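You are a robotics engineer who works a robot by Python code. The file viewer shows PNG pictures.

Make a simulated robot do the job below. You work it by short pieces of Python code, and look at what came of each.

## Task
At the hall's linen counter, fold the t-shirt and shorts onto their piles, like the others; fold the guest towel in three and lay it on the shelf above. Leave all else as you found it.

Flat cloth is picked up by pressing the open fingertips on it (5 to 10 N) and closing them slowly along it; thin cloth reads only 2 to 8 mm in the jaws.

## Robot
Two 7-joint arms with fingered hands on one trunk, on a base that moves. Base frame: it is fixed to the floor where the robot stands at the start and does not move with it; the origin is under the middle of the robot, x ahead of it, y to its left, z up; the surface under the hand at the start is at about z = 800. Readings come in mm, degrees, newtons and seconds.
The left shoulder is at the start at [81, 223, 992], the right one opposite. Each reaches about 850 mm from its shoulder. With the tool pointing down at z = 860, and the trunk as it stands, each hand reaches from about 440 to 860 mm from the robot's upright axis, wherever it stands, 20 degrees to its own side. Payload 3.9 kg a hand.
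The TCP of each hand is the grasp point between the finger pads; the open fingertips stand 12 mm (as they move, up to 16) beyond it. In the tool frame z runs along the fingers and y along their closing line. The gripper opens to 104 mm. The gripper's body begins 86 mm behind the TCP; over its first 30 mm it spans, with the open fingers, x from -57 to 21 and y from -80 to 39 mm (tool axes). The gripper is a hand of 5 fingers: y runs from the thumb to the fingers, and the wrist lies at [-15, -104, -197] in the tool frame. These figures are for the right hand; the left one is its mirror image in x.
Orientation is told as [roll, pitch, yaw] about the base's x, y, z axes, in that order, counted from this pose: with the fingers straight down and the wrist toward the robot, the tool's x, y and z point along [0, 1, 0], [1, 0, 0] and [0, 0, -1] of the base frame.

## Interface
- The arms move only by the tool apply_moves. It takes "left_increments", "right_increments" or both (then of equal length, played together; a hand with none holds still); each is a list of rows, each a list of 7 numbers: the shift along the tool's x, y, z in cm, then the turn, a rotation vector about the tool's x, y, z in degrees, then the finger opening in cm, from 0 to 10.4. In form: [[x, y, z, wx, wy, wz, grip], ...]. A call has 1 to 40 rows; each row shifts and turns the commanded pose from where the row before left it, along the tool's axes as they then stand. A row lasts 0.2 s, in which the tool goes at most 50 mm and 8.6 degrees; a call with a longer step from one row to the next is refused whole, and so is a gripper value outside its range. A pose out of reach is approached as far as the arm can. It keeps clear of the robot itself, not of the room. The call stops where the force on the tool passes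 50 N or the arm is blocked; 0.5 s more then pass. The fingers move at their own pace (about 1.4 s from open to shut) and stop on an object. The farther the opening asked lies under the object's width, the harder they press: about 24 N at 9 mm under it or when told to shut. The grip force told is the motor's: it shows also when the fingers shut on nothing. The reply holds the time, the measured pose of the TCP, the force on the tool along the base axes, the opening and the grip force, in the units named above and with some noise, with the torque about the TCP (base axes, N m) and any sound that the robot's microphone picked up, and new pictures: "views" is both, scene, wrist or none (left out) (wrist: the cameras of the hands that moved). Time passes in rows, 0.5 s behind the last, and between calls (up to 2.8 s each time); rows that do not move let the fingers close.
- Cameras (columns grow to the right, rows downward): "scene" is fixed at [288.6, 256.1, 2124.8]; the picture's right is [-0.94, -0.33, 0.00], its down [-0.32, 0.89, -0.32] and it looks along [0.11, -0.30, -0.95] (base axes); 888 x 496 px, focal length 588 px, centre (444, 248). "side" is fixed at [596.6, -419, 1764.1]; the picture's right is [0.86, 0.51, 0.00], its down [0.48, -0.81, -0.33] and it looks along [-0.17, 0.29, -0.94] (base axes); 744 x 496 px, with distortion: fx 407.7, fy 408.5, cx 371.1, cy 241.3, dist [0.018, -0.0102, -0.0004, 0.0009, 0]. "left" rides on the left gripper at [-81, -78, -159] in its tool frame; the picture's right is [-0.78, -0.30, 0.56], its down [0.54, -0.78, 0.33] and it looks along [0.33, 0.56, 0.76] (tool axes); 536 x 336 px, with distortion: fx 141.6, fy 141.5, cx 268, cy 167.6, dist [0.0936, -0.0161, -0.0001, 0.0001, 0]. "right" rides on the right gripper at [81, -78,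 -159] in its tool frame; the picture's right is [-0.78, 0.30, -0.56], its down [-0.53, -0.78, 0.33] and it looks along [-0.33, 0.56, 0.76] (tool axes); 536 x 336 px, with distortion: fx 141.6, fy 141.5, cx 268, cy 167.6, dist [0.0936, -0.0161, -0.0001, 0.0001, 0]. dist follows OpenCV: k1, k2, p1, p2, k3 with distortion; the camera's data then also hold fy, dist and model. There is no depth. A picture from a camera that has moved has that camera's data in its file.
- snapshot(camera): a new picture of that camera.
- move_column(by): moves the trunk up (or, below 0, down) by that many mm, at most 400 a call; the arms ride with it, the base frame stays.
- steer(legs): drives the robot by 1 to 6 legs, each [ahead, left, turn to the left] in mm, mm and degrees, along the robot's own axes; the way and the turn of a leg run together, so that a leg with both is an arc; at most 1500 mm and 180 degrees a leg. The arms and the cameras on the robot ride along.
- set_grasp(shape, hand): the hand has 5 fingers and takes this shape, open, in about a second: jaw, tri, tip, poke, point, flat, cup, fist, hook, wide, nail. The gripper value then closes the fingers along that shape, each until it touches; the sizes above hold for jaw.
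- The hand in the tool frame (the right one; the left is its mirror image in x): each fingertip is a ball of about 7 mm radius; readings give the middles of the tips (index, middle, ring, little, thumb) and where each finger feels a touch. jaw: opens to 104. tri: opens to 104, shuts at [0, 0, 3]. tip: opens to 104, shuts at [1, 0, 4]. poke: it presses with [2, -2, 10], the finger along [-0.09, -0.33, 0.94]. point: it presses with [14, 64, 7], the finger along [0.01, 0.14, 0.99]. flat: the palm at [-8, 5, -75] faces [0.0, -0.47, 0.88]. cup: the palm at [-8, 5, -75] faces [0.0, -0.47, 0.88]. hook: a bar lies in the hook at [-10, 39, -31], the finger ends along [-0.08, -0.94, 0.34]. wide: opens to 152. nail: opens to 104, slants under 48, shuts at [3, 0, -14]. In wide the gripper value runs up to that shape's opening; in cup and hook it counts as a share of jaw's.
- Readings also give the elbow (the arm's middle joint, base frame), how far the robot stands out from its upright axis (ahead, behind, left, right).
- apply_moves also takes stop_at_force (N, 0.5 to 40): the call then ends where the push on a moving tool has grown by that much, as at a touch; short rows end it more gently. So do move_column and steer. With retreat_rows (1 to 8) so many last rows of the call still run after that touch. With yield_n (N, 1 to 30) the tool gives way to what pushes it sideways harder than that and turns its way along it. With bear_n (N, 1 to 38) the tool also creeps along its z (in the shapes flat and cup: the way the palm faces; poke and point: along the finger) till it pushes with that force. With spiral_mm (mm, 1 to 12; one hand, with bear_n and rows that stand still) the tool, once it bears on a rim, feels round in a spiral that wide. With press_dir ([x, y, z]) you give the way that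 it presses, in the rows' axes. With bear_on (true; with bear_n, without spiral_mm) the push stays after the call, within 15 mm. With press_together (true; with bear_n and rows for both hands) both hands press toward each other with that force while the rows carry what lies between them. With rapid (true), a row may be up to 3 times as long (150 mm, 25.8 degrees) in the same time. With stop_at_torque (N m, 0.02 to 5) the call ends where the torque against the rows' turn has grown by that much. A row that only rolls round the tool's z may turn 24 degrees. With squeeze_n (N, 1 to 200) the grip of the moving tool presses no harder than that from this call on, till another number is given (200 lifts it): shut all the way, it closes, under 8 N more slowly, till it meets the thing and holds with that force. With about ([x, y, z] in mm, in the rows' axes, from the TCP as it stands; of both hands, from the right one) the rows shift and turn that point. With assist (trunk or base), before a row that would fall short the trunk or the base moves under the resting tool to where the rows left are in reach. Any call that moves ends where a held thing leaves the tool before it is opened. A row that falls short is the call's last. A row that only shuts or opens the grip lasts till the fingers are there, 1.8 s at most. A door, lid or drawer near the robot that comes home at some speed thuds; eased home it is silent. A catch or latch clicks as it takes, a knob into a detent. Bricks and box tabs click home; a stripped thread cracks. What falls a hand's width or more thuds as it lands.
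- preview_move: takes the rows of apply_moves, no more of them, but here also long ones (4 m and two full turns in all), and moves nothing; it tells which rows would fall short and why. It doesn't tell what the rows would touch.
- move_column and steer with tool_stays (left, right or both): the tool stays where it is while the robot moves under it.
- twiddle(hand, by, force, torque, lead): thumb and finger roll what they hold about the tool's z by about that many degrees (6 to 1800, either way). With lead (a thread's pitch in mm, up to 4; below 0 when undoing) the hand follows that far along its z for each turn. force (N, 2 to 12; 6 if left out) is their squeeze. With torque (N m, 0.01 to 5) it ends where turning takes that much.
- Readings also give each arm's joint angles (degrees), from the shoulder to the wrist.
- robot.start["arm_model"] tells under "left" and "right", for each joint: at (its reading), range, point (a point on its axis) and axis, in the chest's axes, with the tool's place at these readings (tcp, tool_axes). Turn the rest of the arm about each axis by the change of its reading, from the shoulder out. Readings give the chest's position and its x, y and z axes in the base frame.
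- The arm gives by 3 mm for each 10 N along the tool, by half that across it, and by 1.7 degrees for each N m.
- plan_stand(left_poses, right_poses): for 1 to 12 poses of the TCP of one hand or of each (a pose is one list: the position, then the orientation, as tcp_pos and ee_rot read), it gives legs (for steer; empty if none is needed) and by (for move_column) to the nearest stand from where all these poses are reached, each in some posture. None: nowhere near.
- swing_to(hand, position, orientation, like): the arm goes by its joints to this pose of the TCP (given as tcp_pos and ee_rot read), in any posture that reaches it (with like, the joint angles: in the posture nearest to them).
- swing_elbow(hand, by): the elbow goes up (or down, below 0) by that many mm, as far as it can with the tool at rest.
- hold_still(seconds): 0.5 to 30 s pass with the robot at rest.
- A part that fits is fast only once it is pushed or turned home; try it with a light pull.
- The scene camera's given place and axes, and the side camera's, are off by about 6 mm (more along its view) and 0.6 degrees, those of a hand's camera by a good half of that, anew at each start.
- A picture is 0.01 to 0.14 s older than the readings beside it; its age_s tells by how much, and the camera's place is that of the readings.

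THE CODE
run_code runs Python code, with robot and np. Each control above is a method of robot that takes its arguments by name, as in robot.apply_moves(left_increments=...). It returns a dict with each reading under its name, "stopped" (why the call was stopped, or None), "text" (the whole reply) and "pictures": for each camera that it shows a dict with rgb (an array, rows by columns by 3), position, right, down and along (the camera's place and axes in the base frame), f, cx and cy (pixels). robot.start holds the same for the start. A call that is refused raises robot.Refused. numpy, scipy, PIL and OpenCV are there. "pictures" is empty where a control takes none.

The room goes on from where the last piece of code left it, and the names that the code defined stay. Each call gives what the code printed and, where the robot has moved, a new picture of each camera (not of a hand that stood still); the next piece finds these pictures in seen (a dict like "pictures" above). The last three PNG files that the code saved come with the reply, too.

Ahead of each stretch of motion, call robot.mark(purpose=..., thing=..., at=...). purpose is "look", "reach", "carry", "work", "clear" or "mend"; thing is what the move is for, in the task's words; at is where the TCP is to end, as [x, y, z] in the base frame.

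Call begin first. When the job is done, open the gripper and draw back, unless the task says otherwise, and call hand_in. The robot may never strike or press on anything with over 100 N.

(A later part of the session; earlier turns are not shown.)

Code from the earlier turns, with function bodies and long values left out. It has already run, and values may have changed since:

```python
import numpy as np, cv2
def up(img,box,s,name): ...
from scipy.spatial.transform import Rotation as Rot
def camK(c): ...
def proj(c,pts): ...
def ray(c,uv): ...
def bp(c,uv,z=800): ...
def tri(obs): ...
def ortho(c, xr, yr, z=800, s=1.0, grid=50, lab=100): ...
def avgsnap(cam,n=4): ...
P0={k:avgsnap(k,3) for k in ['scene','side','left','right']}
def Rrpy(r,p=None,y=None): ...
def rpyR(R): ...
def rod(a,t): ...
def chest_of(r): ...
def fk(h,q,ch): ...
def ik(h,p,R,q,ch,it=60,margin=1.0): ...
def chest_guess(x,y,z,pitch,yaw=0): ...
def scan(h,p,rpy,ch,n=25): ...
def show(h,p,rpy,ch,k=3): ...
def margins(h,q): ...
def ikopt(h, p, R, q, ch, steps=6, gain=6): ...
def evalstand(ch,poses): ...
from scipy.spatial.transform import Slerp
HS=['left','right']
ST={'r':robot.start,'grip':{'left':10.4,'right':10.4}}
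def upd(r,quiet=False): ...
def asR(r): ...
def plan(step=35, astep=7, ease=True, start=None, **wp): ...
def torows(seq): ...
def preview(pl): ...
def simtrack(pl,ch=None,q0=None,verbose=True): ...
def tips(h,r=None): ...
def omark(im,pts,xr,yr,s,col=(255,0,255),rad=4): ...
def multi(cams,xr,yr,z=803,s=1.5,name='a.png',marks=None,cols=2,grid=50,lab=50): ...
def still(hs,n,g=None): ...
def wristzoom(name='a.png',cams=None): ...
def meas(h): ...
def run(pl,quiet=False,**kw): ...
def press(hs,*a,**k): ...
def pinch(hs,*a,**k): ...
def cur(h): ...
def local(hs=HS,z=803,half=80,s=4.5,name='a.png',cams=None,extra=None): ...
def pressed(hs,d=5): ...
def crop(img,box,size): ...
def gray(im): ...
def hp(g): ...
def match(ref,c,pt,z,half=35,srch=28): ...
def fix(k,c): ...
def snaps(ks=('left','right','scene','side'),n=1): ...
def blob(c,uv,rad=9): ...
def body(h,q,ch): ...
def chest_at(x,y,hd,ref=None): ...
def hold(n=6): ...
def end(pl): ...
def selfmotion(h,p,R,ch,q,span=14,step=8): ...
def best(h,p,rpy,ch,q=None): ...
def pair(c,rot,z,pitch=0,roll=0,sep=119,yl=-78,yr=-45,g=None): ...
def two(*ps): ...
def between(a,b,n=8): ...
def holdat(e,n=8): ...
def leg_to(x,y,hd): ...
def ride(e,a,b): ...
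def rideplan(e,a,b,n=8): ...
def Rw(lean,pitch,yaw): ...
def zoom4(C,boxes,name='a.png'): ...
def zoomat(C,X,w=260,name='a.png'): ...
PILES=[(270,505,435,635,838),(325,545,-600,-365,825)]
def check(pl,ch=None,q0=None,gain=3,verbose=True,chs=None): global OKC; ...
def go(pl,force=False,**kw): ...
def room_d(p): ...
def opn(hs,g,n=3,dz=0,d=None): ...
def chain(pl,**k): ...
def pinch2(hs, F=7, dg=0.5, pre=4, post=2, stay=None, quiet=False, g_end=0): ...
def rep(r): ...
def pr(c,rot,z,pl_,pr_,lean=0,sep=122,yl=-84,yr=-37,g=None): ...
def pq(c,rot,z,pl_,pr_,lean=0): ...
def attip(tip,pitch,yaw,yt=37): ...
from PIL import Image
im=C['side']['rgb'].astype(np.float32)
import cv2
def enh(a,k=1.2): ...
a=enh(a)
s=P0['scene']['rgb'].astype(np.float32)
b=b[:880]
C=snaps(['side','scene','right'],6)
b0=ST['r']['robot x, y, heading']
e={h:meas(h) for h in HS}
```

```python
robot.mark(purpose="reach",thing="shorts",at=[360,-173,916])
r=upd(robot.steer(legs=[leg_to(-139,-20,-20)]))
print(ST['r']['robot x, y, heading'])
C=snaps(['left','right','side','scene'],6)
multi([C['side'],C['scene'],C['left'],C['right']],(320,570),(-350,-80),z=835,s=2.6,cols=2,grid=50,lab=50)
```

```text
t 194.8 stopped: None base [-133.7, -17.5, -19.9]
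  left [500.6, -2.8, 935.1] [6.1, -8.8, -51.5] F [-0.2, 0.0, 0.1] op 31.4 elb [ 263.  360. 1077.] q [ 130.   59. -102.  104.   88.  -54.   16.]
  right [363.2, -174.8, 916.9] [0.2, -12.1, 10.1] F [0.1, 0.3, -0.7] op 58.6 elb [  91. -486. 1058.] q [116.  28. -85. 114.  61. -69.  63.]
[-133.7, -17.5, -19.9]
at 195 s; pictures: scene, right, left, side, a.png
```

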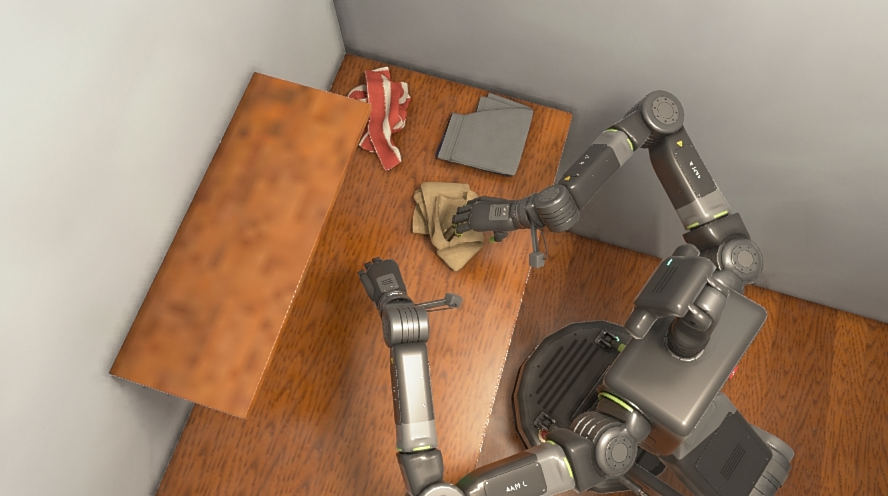

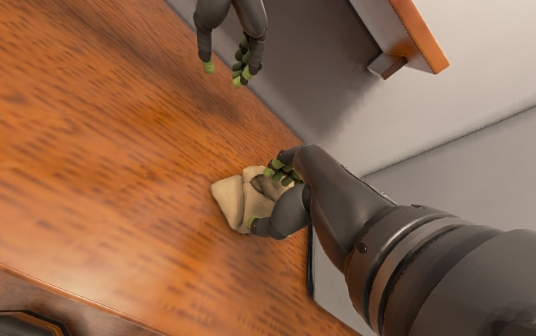

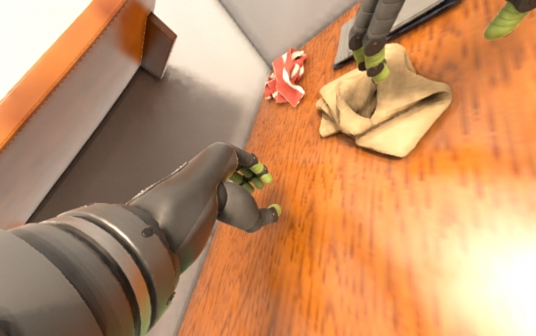

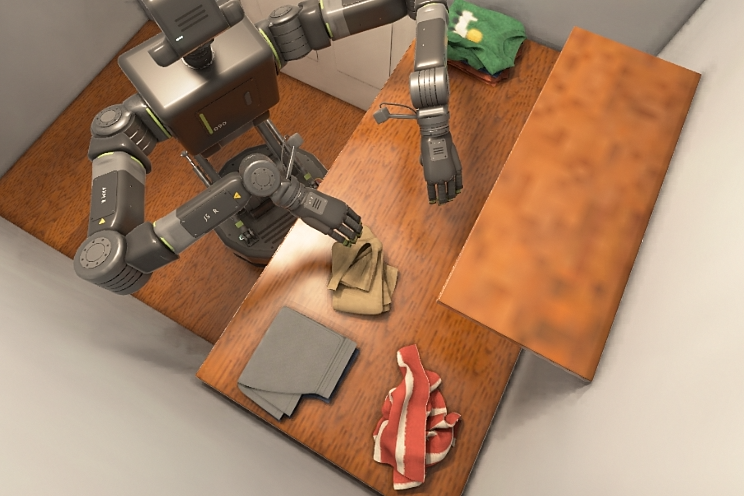

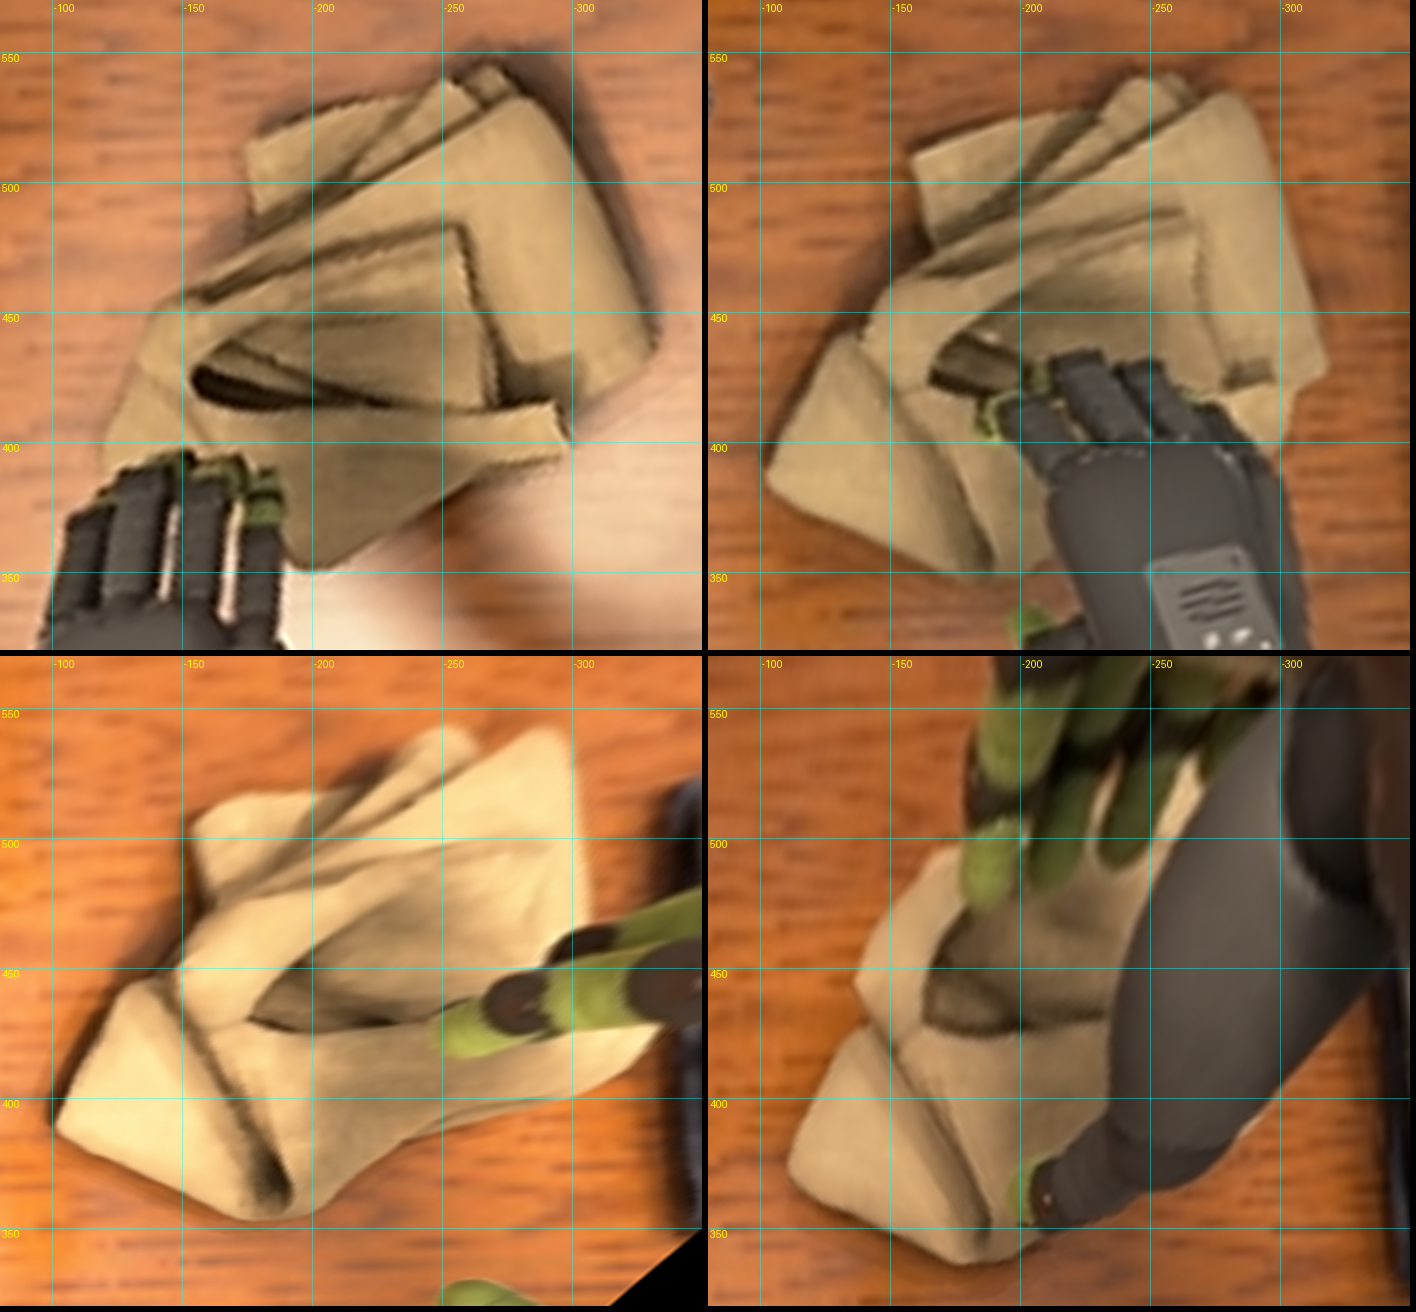

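```python
cams=[C['side'],fix('scene',P0['scene']),P0['right'],C['left']]
out=Image.new('RGB',(1600,800))
for j,z in enumerate([845,860]):
    for k,c in enumerate(cams):
        out.paste(ortho(c,(375,505),(-335,-205),z=z,s=3,grid=20,lab=40),(k*400,j*400))
out.save('a.png')
```

```text
at 195 s; pictures: a.png
```

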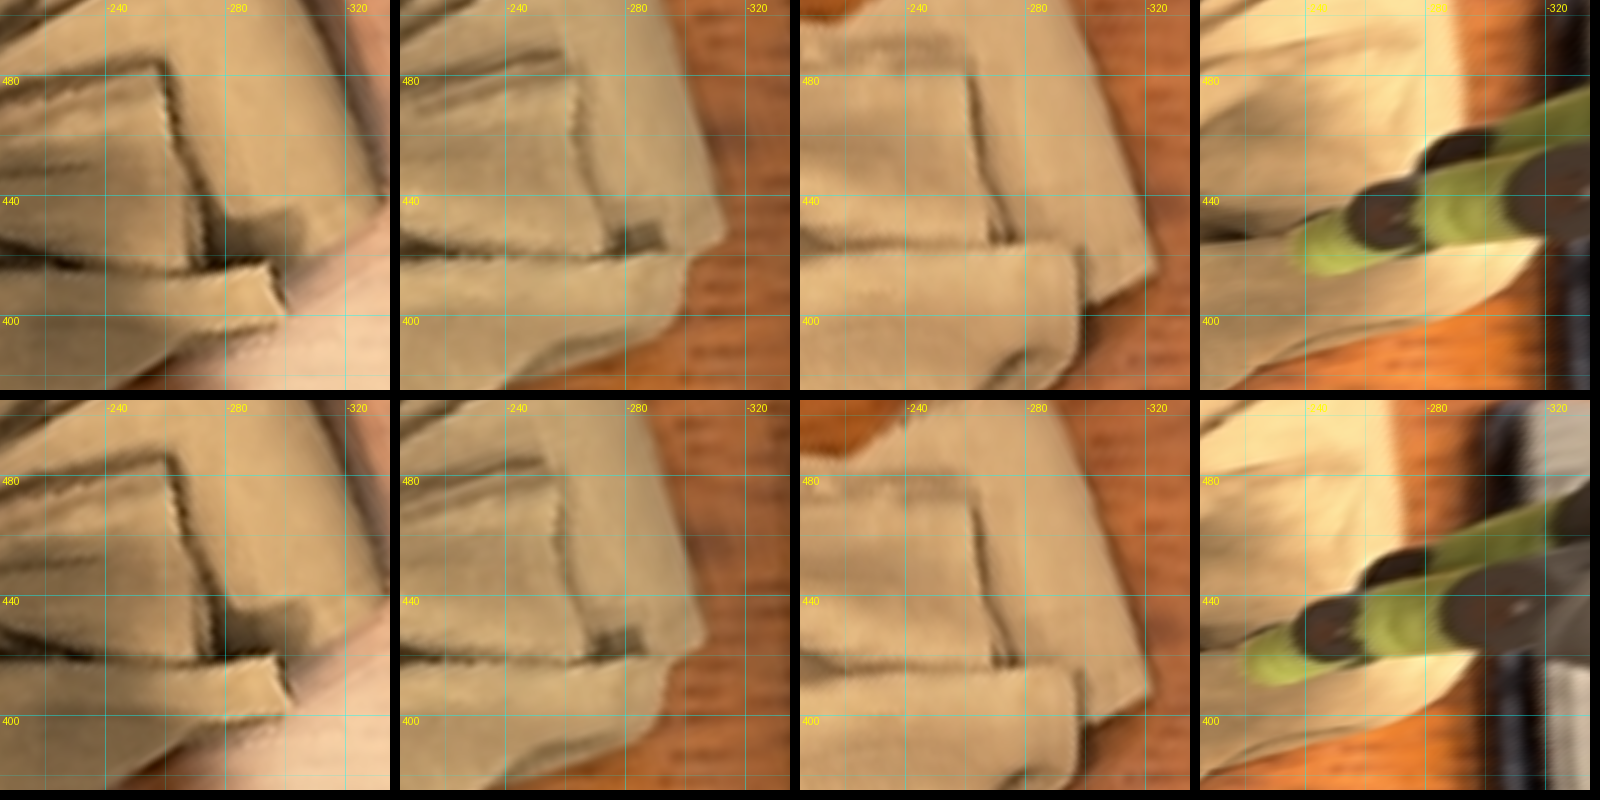

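```python
print(ST['r']['clock'],ST['r']['robot x, y, heading'],{h:meas(h)[0].round() for h in HS})
def tipsat(h,p,R,g):
    m=1 if h=='right' else -1;a=g*5+7
    T=np.array([[6*m,a,4],[-11*m,a,4],[-28*m,a,0],[-42*m,a+1,-12],[0,-a-1,3]])
    return (np.array(p)+T@asR(R).T).round()
for pit,yaw in [(15,-80),(20,-75),(10,-85),(25,-70)]:
    pA=(412,-287,858)
    print(pit,yaw,tipsat('left',pA,(0,pit,yaw),4.0).tolist())
    pl=plan(left=[((470,-120,935),(3,0,-62),4.0),((412,-280,895),(0,pit,yaw),4.0),(pA,(0,pit,yaw),4.0)],
        right=[((420,-330,930),(0,-15,-5),5.0),((470,-420,905),(0,-18,-15),5.0),((470,-420,900),(0,-18,-15),5.0)])
    check(pl)
preview(pl)
```

```text
194.8 [-133.7, -17.5, -19.9] {'left': array([501.,  -3., 935.]), 'right': array([ 363., -175.,  917.])}
15 -80 [[410.0, -313.0, 847.0], [427.0, -310.0, 847.0], [444.0, -308.0, 851.0], [459.0, -309.0, 862.0], [407.0, -260.0, 862.0]]
left err 0 margin 26(j2)  | elb [ 319.   49. 1045.] q [113.   3. -90.  57.  99. -74.  -6.]
right err 0 margin 31(j4) rw 4(b16 r7) | elb [  44. -529. 1012.] q [107.  39. -84.  90.  50. -61.  54.]
  arm-arm 7 at row 10 of 13 NOT OK
20 -75 [[412.0, -312.0, 845.0], [429.0, -307.0, 845.0], [446.0, -304.0, 849.0], [460.0, -306.0, 860.0], [405.0, -261.0, 865.0]]
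left err 0 margin 22(j2)  | elb [ 309.   28. 1050.] q [114.  -1. -91.  51.  99. -78.  -3.]
right err 0 margin 31(j4) rw 4(b16 r7) | elb [  44. -529. 1012.] q [107.  39. -84.  90.  50. -61.  54.]
  arm-arm -3 at row 12 of 13 NOT OK
10 -85 [[408.0, -313.0, 849.0], [425.0, -312.0, 849.0], [442.0, -311.0, 853.0], [456.0, -313.0, 865.0], [410.0, -259.0, 860.0]]
left err 0 margin 30(j2)  | elb [ 326.   69. 1036.] q [111.   7. -88.  62.  99. -70. -10.]
right err 0 margin 31(j4) rw 4(b16 r7) | elb [  44. -529. 1012.] q [107.  39. -84.  90.  50. -61.  54.]
  arm-arm 7 at row 10 of 13 NOT OK
25 -70 [[414.0, -310.0, 843.0], [430.0, -305.0, 843.0], [447.0, -300.0, 847.0], [462.0, -301.0, 857.0], [403.0, -262.0, 867.0]]
left err 0 margin 17(j2)  | elb [ 296.    3. 1052.] q [115.  -6. -93.  43. 100. -83.  -1.]
right err 0 margin 31(j4) rw 4(b16 r7) | elb [  44. -529. 1012.] q [107.  39. -84.  90.  50. -61.  54.]
  arm-arm -19 at row 12 of 13 NOT OK
preview 13 rows: every row is in reach
at 195 s; pictures: scene, side
```

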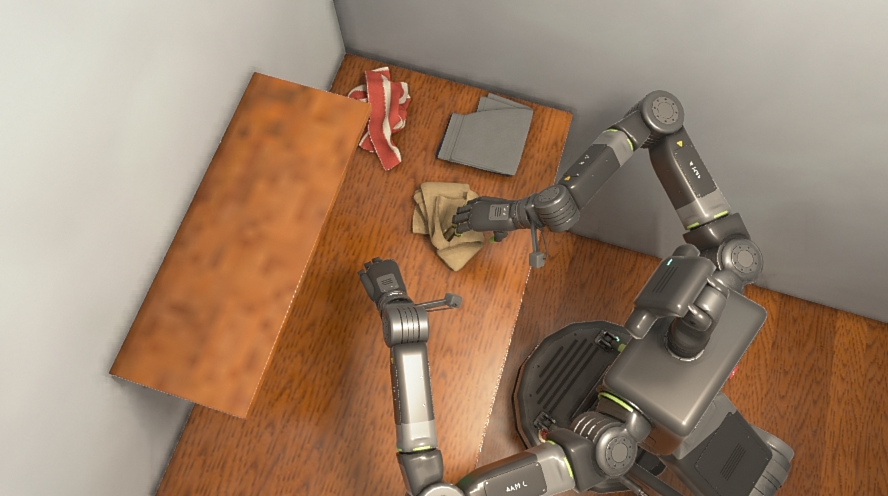

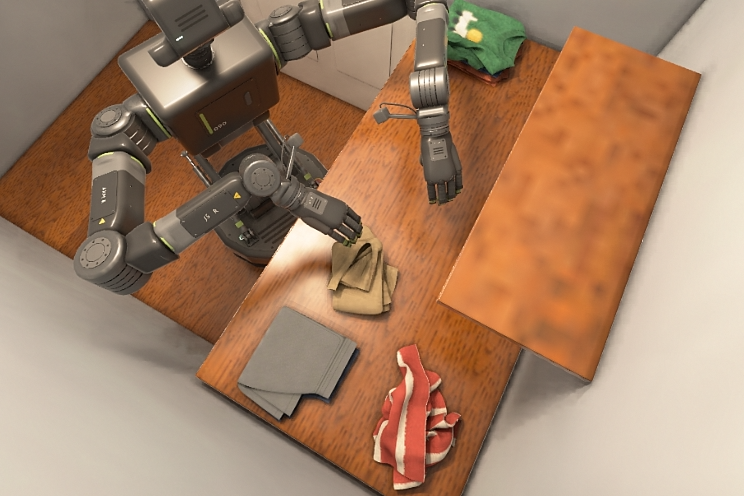

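```python
pA=(412,-287,858);oA=(0,15,-80)
for pr,orr in [((520,-450,905),(0,-20,-15)),((540,-450,905),(0,-25,-25)),((500,-440,905),(0,-25,-30)),((560,-440,905),(0,-25,-10))]:
    print(pr,orr)
    pl=plan(left=[((485,-70,935),(3,-3,-58),4.0),((412,-280,895),oA,4.0),(pA,oA,4.0)],
        right=[((470,-290,925),(0,-20,-8),5.0),(pr,orr,5.0),(pr,orr,5.0)])
    check(pl)
```

```text
(520, -450, 905) (0, -20, -15)
left err 0 margin 26(j2)  | elb [ 319.   49. 1043.] q [113.   3. -89.  57.  98. -74.  -6.]
right err 0 margin 31(j4) rw 23(b16 r11) | elb [  70. -510. 1009.] q [106.  34. -82.  75.  52. -54.  46.]
  arm-arm -0 at row 12 of 15 NOT OK
(540, -450, 905) (0, -25, -25)
left err 0 margin 26(j2)  | elb [ 319.   49. 1043.] q [113.   3. -89.  57.  98. -74.  -6.]
right err 0 margin 31(j4) rw 36(b16 r9) | elb [  90. -492. 1004.] q [105.  29. -84.  73.  38. -59.  61.]
  arm-arm -19 at row 12 of 15 NOT OK
(500, -440, 905) (0, -25, -30)
left err 0 margin 26(j2)  | elb [ 319.   49. 1043.] q [113.   3. -89.  57.  98. -74.  -6.]
right err 0 margin 32(j4) rw 23(b16 r10) | elb [  73. -507. 1008.] q [106.  33. -85.  85.  34. -69.  71.]
  arm-arm -30 at row 13 of 15 NOT OK
(560, -440, 905) (0, -25, -10)
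left err 0 margin 26(j2)  | elb [ 319.   49. 1043.] q [113.   3. -89.  57.  98. -74.  -6.]
right err 0 margin 31(j4) rw 36(b16 r8) | elb [  89. -492. 1000.] q [104.  29. -82.  66.  52. -44.  40.]
  arm-arm -4 at row 12 of 15 NOT OK
at 195 s; pictures: none, as the robot has not moved
```

```python
ch=chest_of(ST['r'])
def settle(h,p,rpy,ch,q=None):
    q=np.array(ST['r'][h+'_joint angles'],float) if q is None else q
    p0,R0=fk(h,q,ch)[:2];R1=asR(rpy);sl=Slerp([0,1],Rot.from_matrix([R0,R1]))
    for f in np.linspace(0.2,1,5):
        q,e,pts=ikopt(h,p0+(np.array(p)-p0)*f,sl(f).as_matrix(),q,ch,steps=2,gain=3)
    return q,e
def aa(b1,b2): return (np.linalg.norm(b1[0][:,None]-b2[0][None],axis=2)-b1[1][:,None]-b2[1][None]).min()
qL,e=settle('left',pA,oA,ch);bL=body('left',qL,ch)
res=[]
for x in (440,500,560):
  for y in (-390,-440,-490):
    for pit in (-15,-35):
      for yaw in (-20,5,30):
        q,e=settle('right',(x,y,900),(0,pit,yaw),ch);b=body('right',q,ch)
        d=min((v-b[1]).min() for k,v in room_d(b[0]).items() if k not in('top','pile'))
        res.append((round(min(d,aa(b,bL))),round(d),round(aa(b,bL)),round(e),x,y,pit,yaw))
for r_ in sorted(res,reverse=True)[:10]: print(r_)
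```

```text
(49, 49, 51, 0, 560, -390, -15, 30)
(44, 58, 44, 0, 560, -440, -15, 5)
(38, 38, 58, 0, 560, -490, -15, -20)
(33, 33, 42, 0, 500, -390, -15, 30)
(29, 29, 47, 0, 560, -390, -35, 30)
(23, 72, 23, 0, 560, -440, -15, -20)
(23, 23, 76, 7, 560, -440, -15, 30)
(20, 20, 22, 0, 560, -440, -35, 5)
(17, 17, 48, 0, 500, -490, -15, -20)
(14, 28, 14, 0, 560, -490, -35, -20)
at 195 s; pictures: none, as the robot has not moved
```

```python
pr,orr=(548,-395,905),(0,-15,28)
pl=plan(left=[((485,-70,935),(3,-3,-58),4.0),((412,-287,890),oA,4.0)],
        right=[((480,-290,925),(0,-15,20),5.0),(pr,orr,5.0)])
robot.mark(purpose="reach",thing="shorts",at=[412,-287,890])
r=go(pl)
if r:
    C=snaps(['left','right'],3)
    local(['left'],z=857,half=70,s=5,name='a.png',cams=C)
    wristzoom('b.png',cams=C)
```

```text
left err 0 margin 25(j2)  | elb [ 314.   45. 1060.] q [115.   2. -88.  55. 100. -77.  -7.]
right err 0 margin 32(j4) rw 34(b16 r3) | elb [ 126. -450. 1004.] q [104.  19. -69.  39. 101. -59. -35.]
  arm-arm 35 at row 13 of 14 OK
preview 14 rows: every row is in reach
t 198.7 stopped: None base [-133.7, -17.5, -19.9]
  left [412.3, -288.5, 889.8] [0.2, 15.0, -80.0] F [-0.6, 0.8, -0.5] op 40.0 elb [ 306.   46. 1084.] q [120.   2. -98.  56. 110. -72.  -8.]
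  right [547.6, -394.4, 904.6] [0.1, -14.9, 27.9] F [0.2, -0.1, 1.0] op 49.3 elb [ 124. -450. 1004.] q [105.  20. -70.  40. 102. -58. -34.]
at 199 s; pictures: scene, right, left, side, a.png, b.png
```

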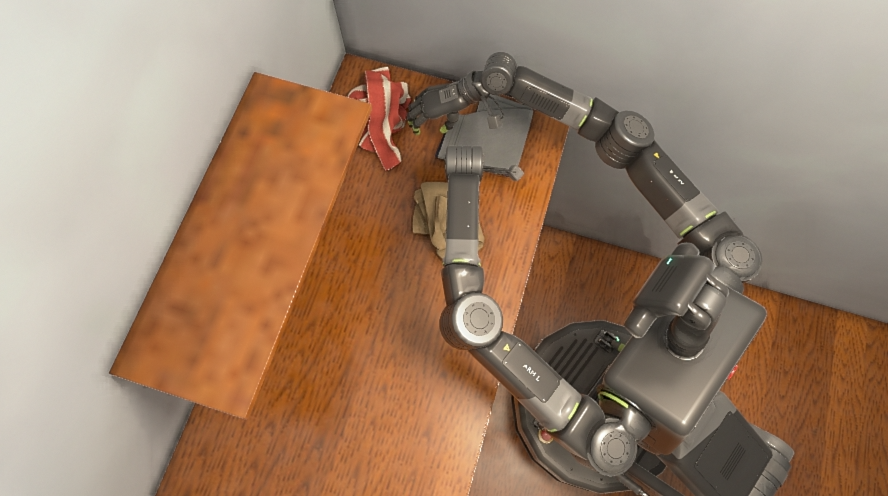

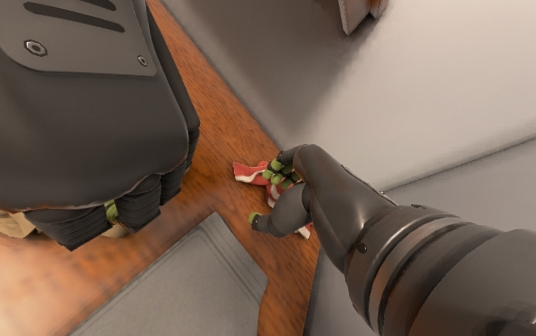

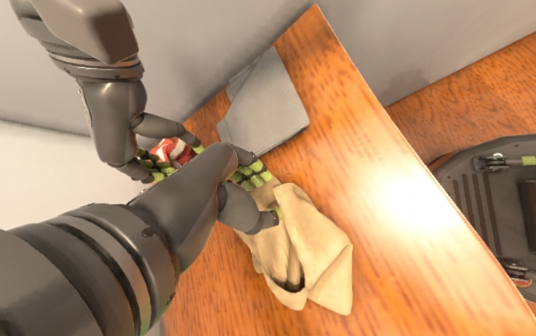

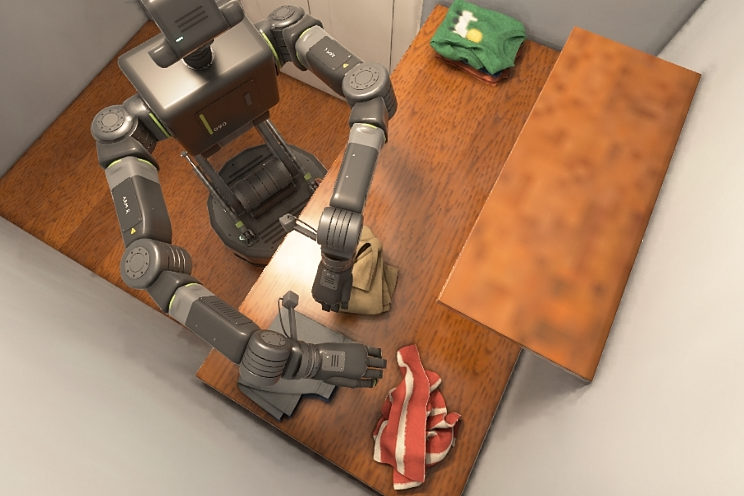

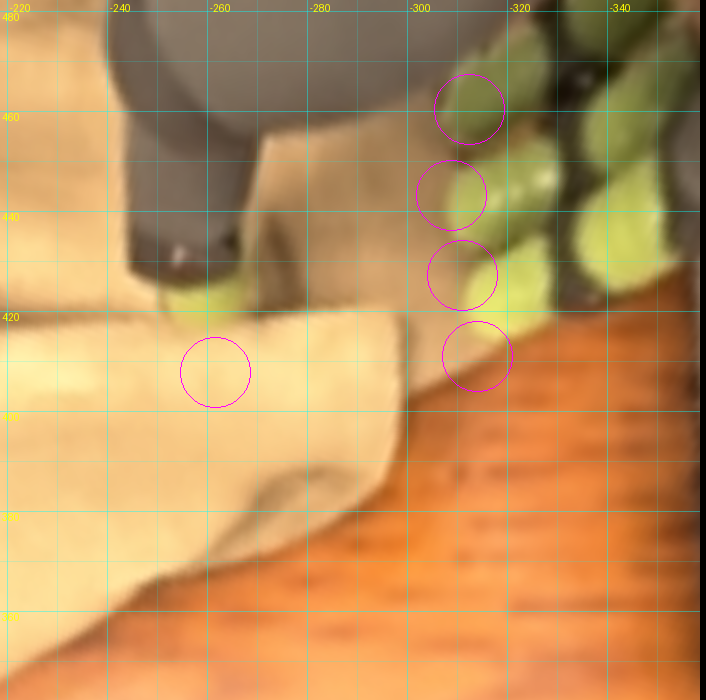

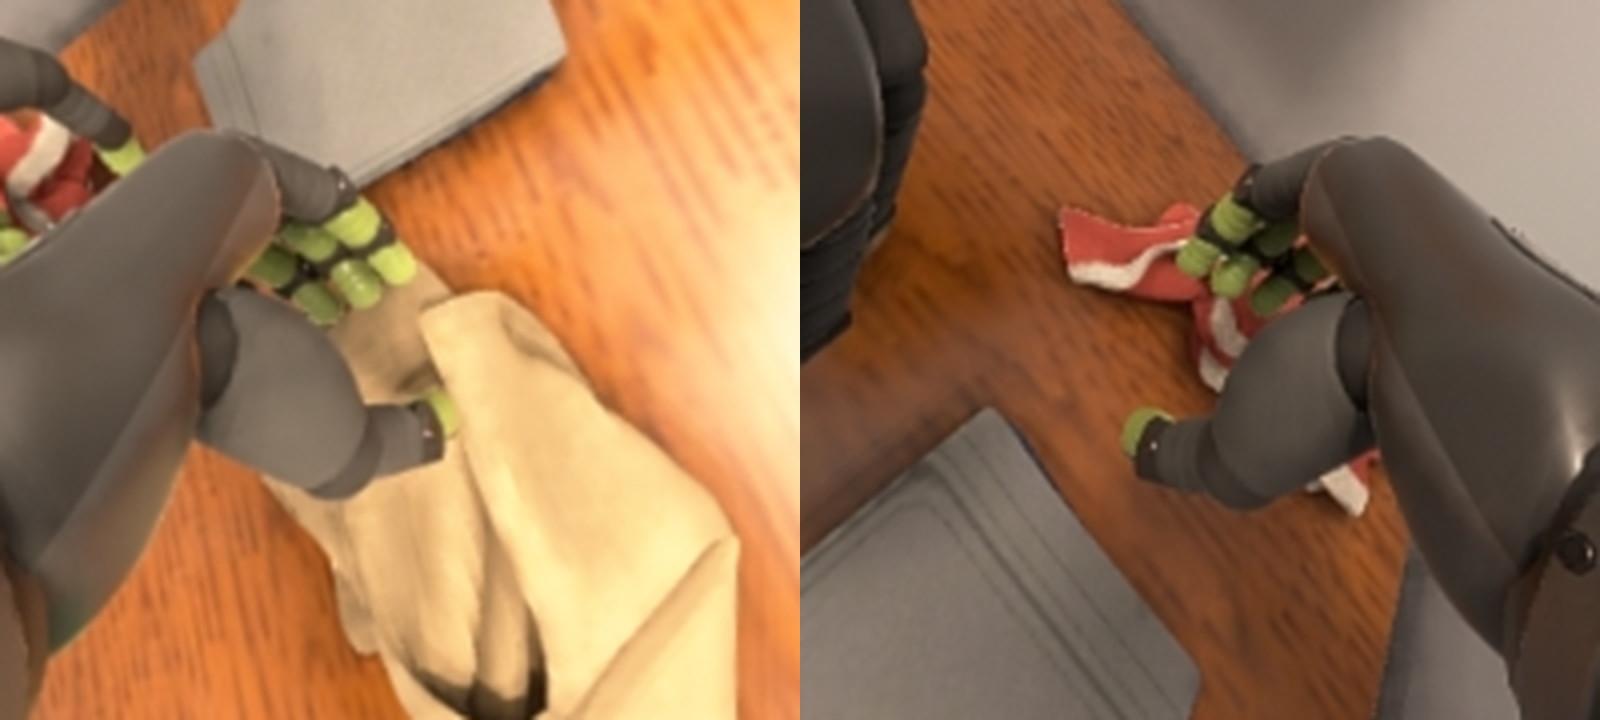

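```python
robot.mark(purpose="reach",thing="shorts",at=[403,-268,858])
pl=plan(step=20,left=[((405,-285,855),oA,4.8)])
R=asR(oA);p0=np.array([405,-285,855.])
n=8
pl['left']+=[(p0-R[:,1]*20*(i+1)/n+np.array([0,0,-2*(i+1)/n]),R,round(4.8*(1-(i+1)/n),2)) for i in range(n)]
pl['left']+=[pl['left'][-1]]*2
r=go(pl)
if r:
    print(r['left_opening'],r['left_gripper_force'],r.get('left_touch'))
    wristzoom('b.png',cams=snaps(['left'],2))
```

```text
left err 0 margin 25(j2)  | elb [ 327.   76. 1046.] q [113.   8. -90.  66.  98. -73.  -2.]
  arm-arm 36 at row 0 of 14 OK
preview 14 rows: every row is in reach
t 202.0 stopped: None base [-133.7, -17.5, -19.9]
  left [401.3, -264.7, 857.8] [0.1, 15.0, -79.7] F [-0.5, -0.3, 0.0] op 6.6 elb [ 322.   77. 1074.] q [ 119.    8. -100.   67.  107.  -67.   -3.]
  right [547.6, -394.3, 904.6] [0.1, -14.9, 27.9] F [0.6, 0.3, 0.5] op 49.3 elb [ 124. -450. 1004.] q [105.  20. -70.  40. 102. -58. -34.]
6.6 24.2 None
at 202 s; pictures: scene, left, side, b.png
```

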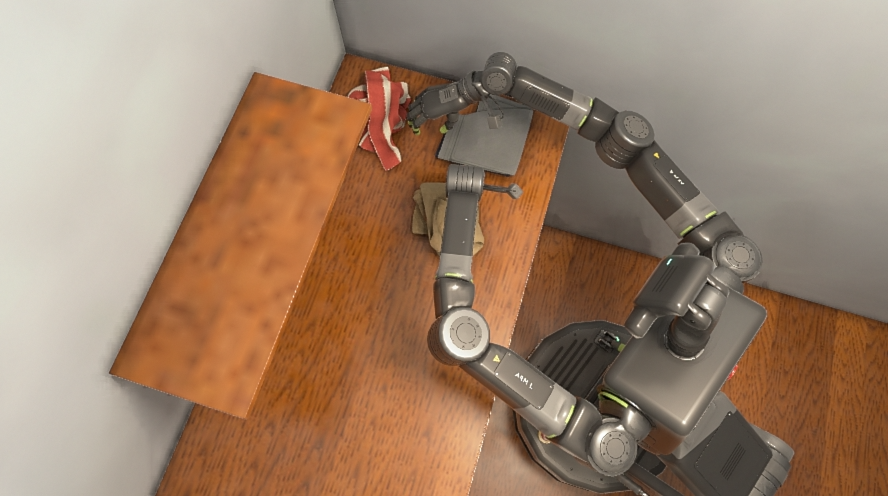

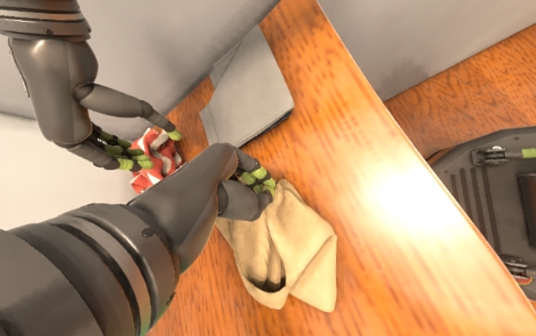

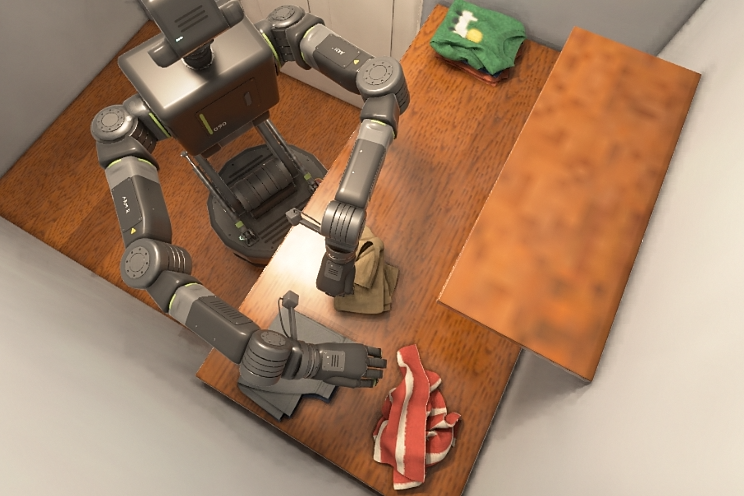

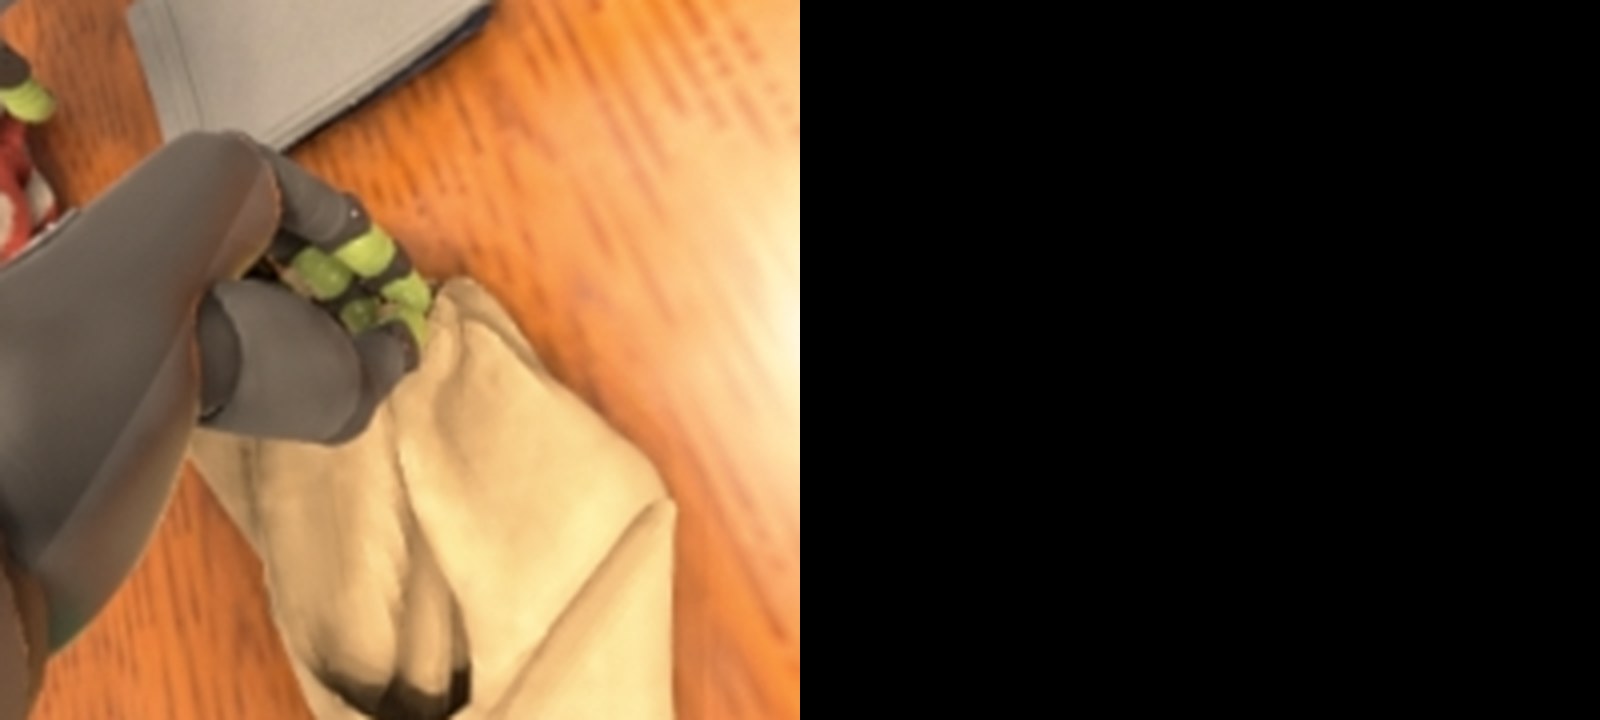

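```python
robot.mark(purpose="work",thing="shorts",at=[408,-170,930])
pl=plan(step=25,left=[((403,-245,895),(0,10,-80),0),((408,-170,930),(0,0,-80),0)])
r=go(pl)
if r:
    print(r['left_opening'],r['left_gripper_force'],r.get('left_touch'))
    C=snaps(['left','right'],2)
    out=Image.new('RGB',(1500,700))
    out.paste(crop(C['left']['rgb'],(168,130,378,326),(750,700)),(0,0))
    out.paste(crop(C['right']['rgb'],(20,130,230,326),(750,700)),(750,0));out.save('b.png')
```

```text
left err 0 margin 32(j2)  | elb [ 330.  222. 1061.] q [117.  34. -85.  91. 102. -65.  -1.]
  arm-arm 68 at row 1 of 8 OK
preview 8 rows: every row is in reach
t 204.3 stopped: None base [-133.7, -17.5, -19.9]
  left [410.0, -169.7, 931.0] [-0.2, 0.0, -80.3] F [0.2, -0.4, -0.3] op 0.6 elb [ 324.  225. 1082.] q [122.  34. -93.  91. 107. -60.  -3.]
  right [547.7, -394.1, 904.6] [0.2, -14.7, 27.8] F [-0.6, -0.4, 1.1] op 49.3 elb [ 125. -454. 1003.] q [105.  19. -70.  40. 102. -58. -34.]
0.6 23.5 None
at 204 s; pictures: scene, left, side, b.png
```

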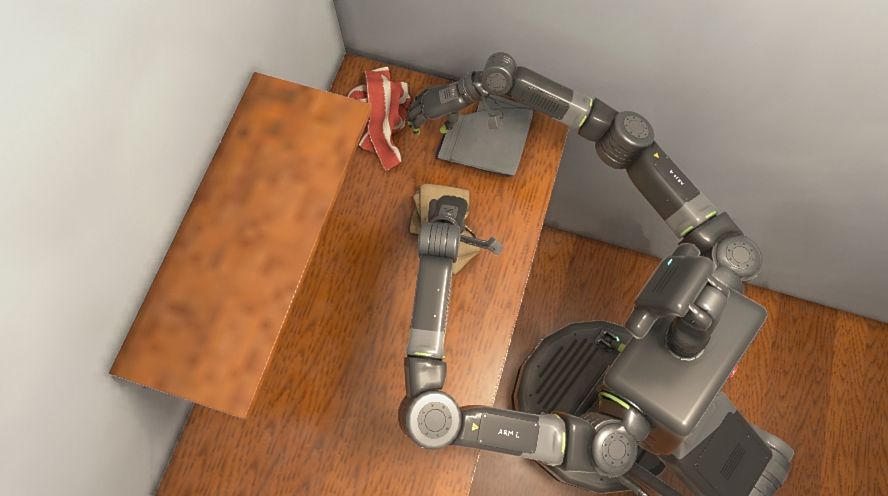

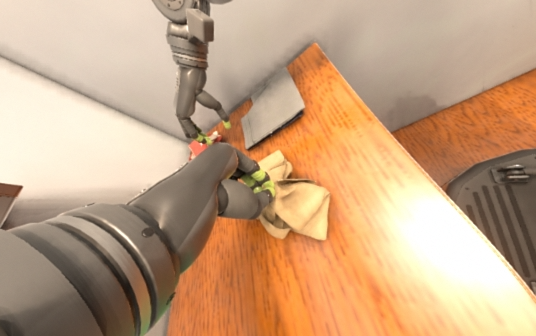

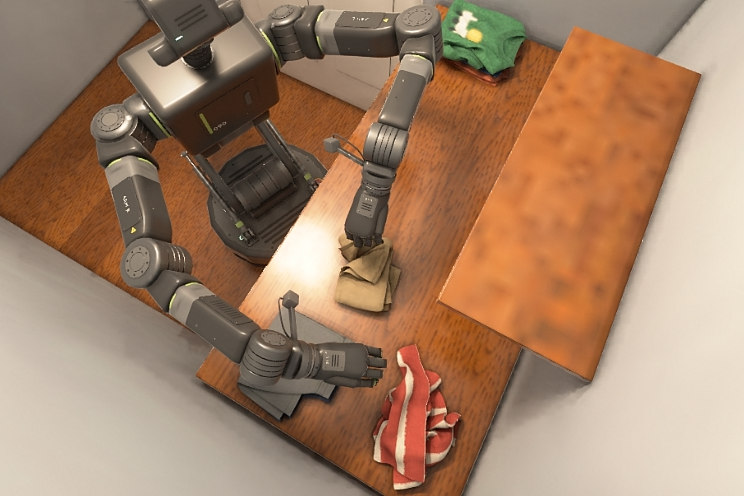

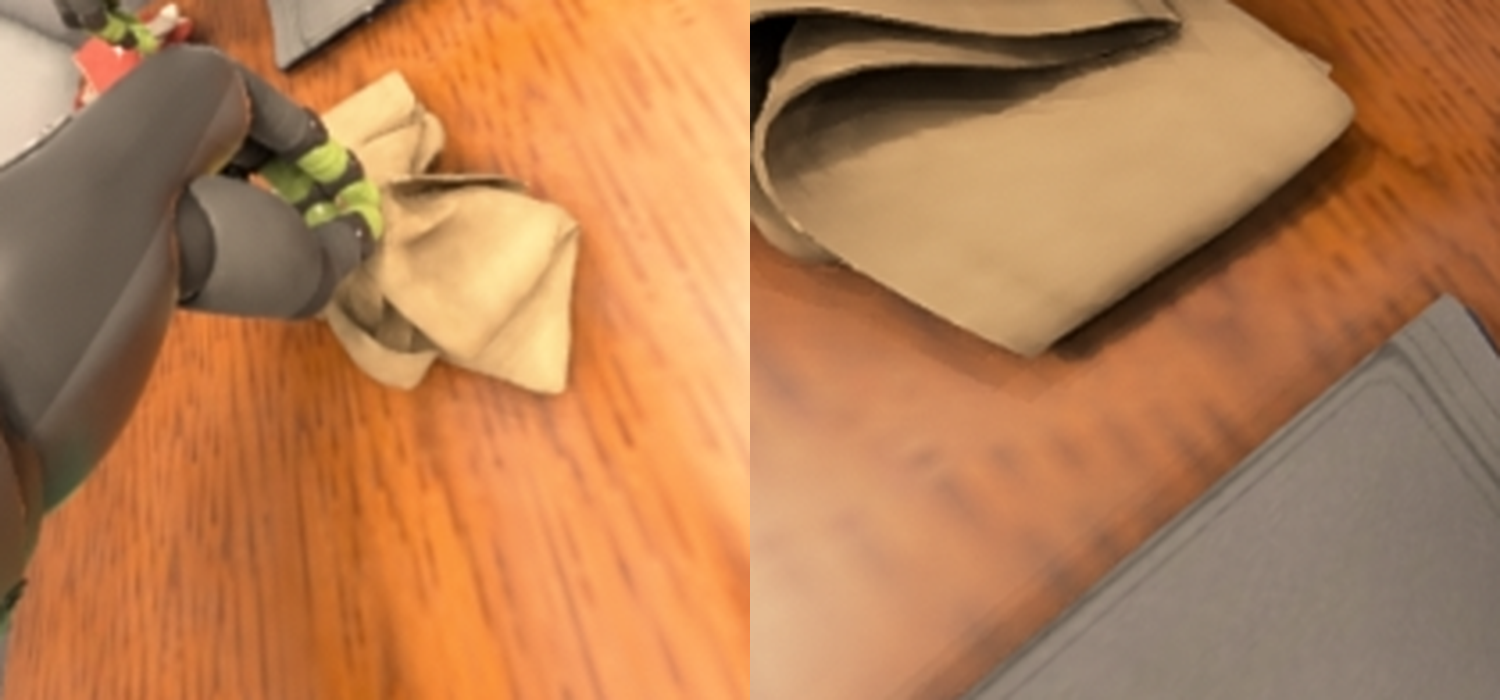

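```python
C=snaps(['right','side','left'],6)
out=Image.new('RGB',(1700,900))
out.paste(crop(C['right']['rgb'],(0,20,220,240),(900,900)),(0,0))
out.paste(crop(C['side']['rgb'],(322,222,410,321),(800,900)),(900,0));out.save('b.png')
```

```text
at 204 s; pictures: b.png
```

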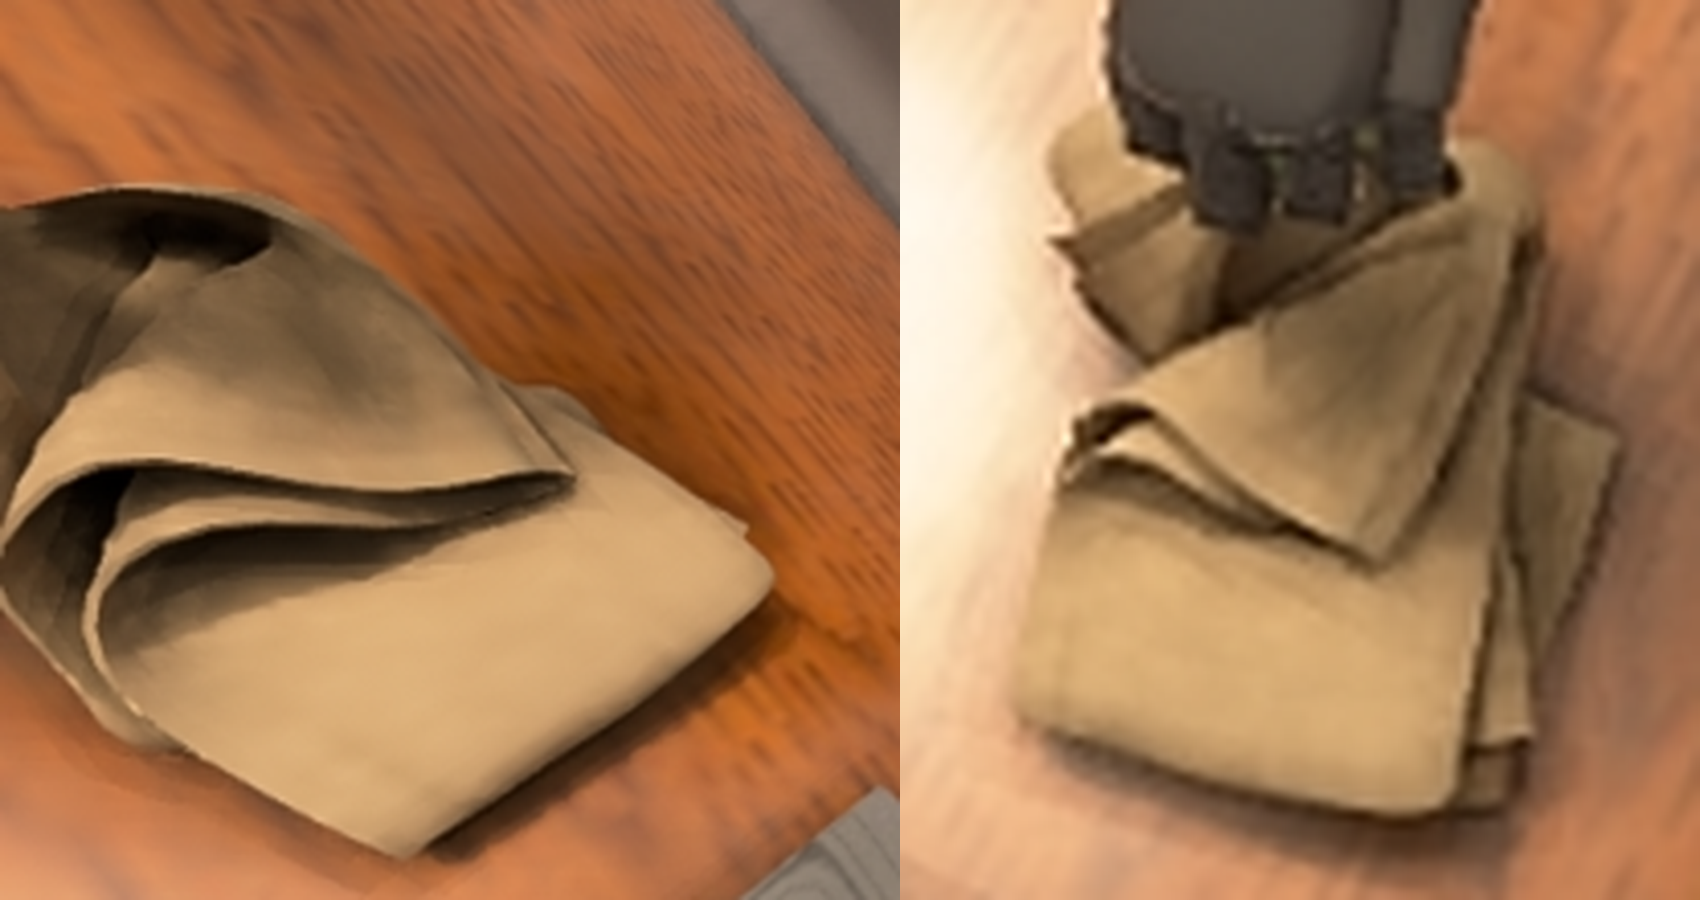

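```python
robot.mark(purpose="work",thing="shorts",at=[450,-70,1200])
pl=plan(step=30,left=[((430,-130,1050),(0,-10,-70),0),((450,-70,1200),(0,-22,-55),0)],
        right=[((520,-370,905),(0,-15,35),5.0),((470,-290,905),(0,-15,48),5.0)])
r=go(pl)
if r:
    print(r['left_opening'],r['left_gripper_force'])
```

```text
left err 0 margin 35(j1)  | elb [ 287.  282. 1132.] q [135.  42. -69.  82.  97. -76.  14.]
right err 0 margin 38(j4) rw 48(b12 r1) | elb [  98. -484.  980.] q [100.  27. -67.  68. 104. -63. -32.]
  arm-arm 137 at row 0 of 12 OK
preview 12 rows: every row is in reach
t 206.5 stopped: stopped in row 9 (left hand): the held thing left the tool; the commanded pose is now the measured one base [-133.6, -17.6, -19.9]
  left [436.7, -117.1, 1085.9] [0.3, -12.7, -66.6] F [-0.2, -0.7, -0.6] op 0.0 elb [ 286.  277. 1130.] q [136.  42. -88.  89. 110. -63.   6.]
  right [509.5, -356.7, 903.0] [-0.2, -15.0, 38.1] F [-0.4, 1.1, 0.4] op 49.3 elb [ 104. -481.  996.] q [103.  26. -71.  54. 106. -60. -35.]
   stopped in row 9 (left hand) : the held thing left the tool; the commanded pose is now the measured one
0.0 24.0
at 207 s; pictures: scene, right, left, side
```

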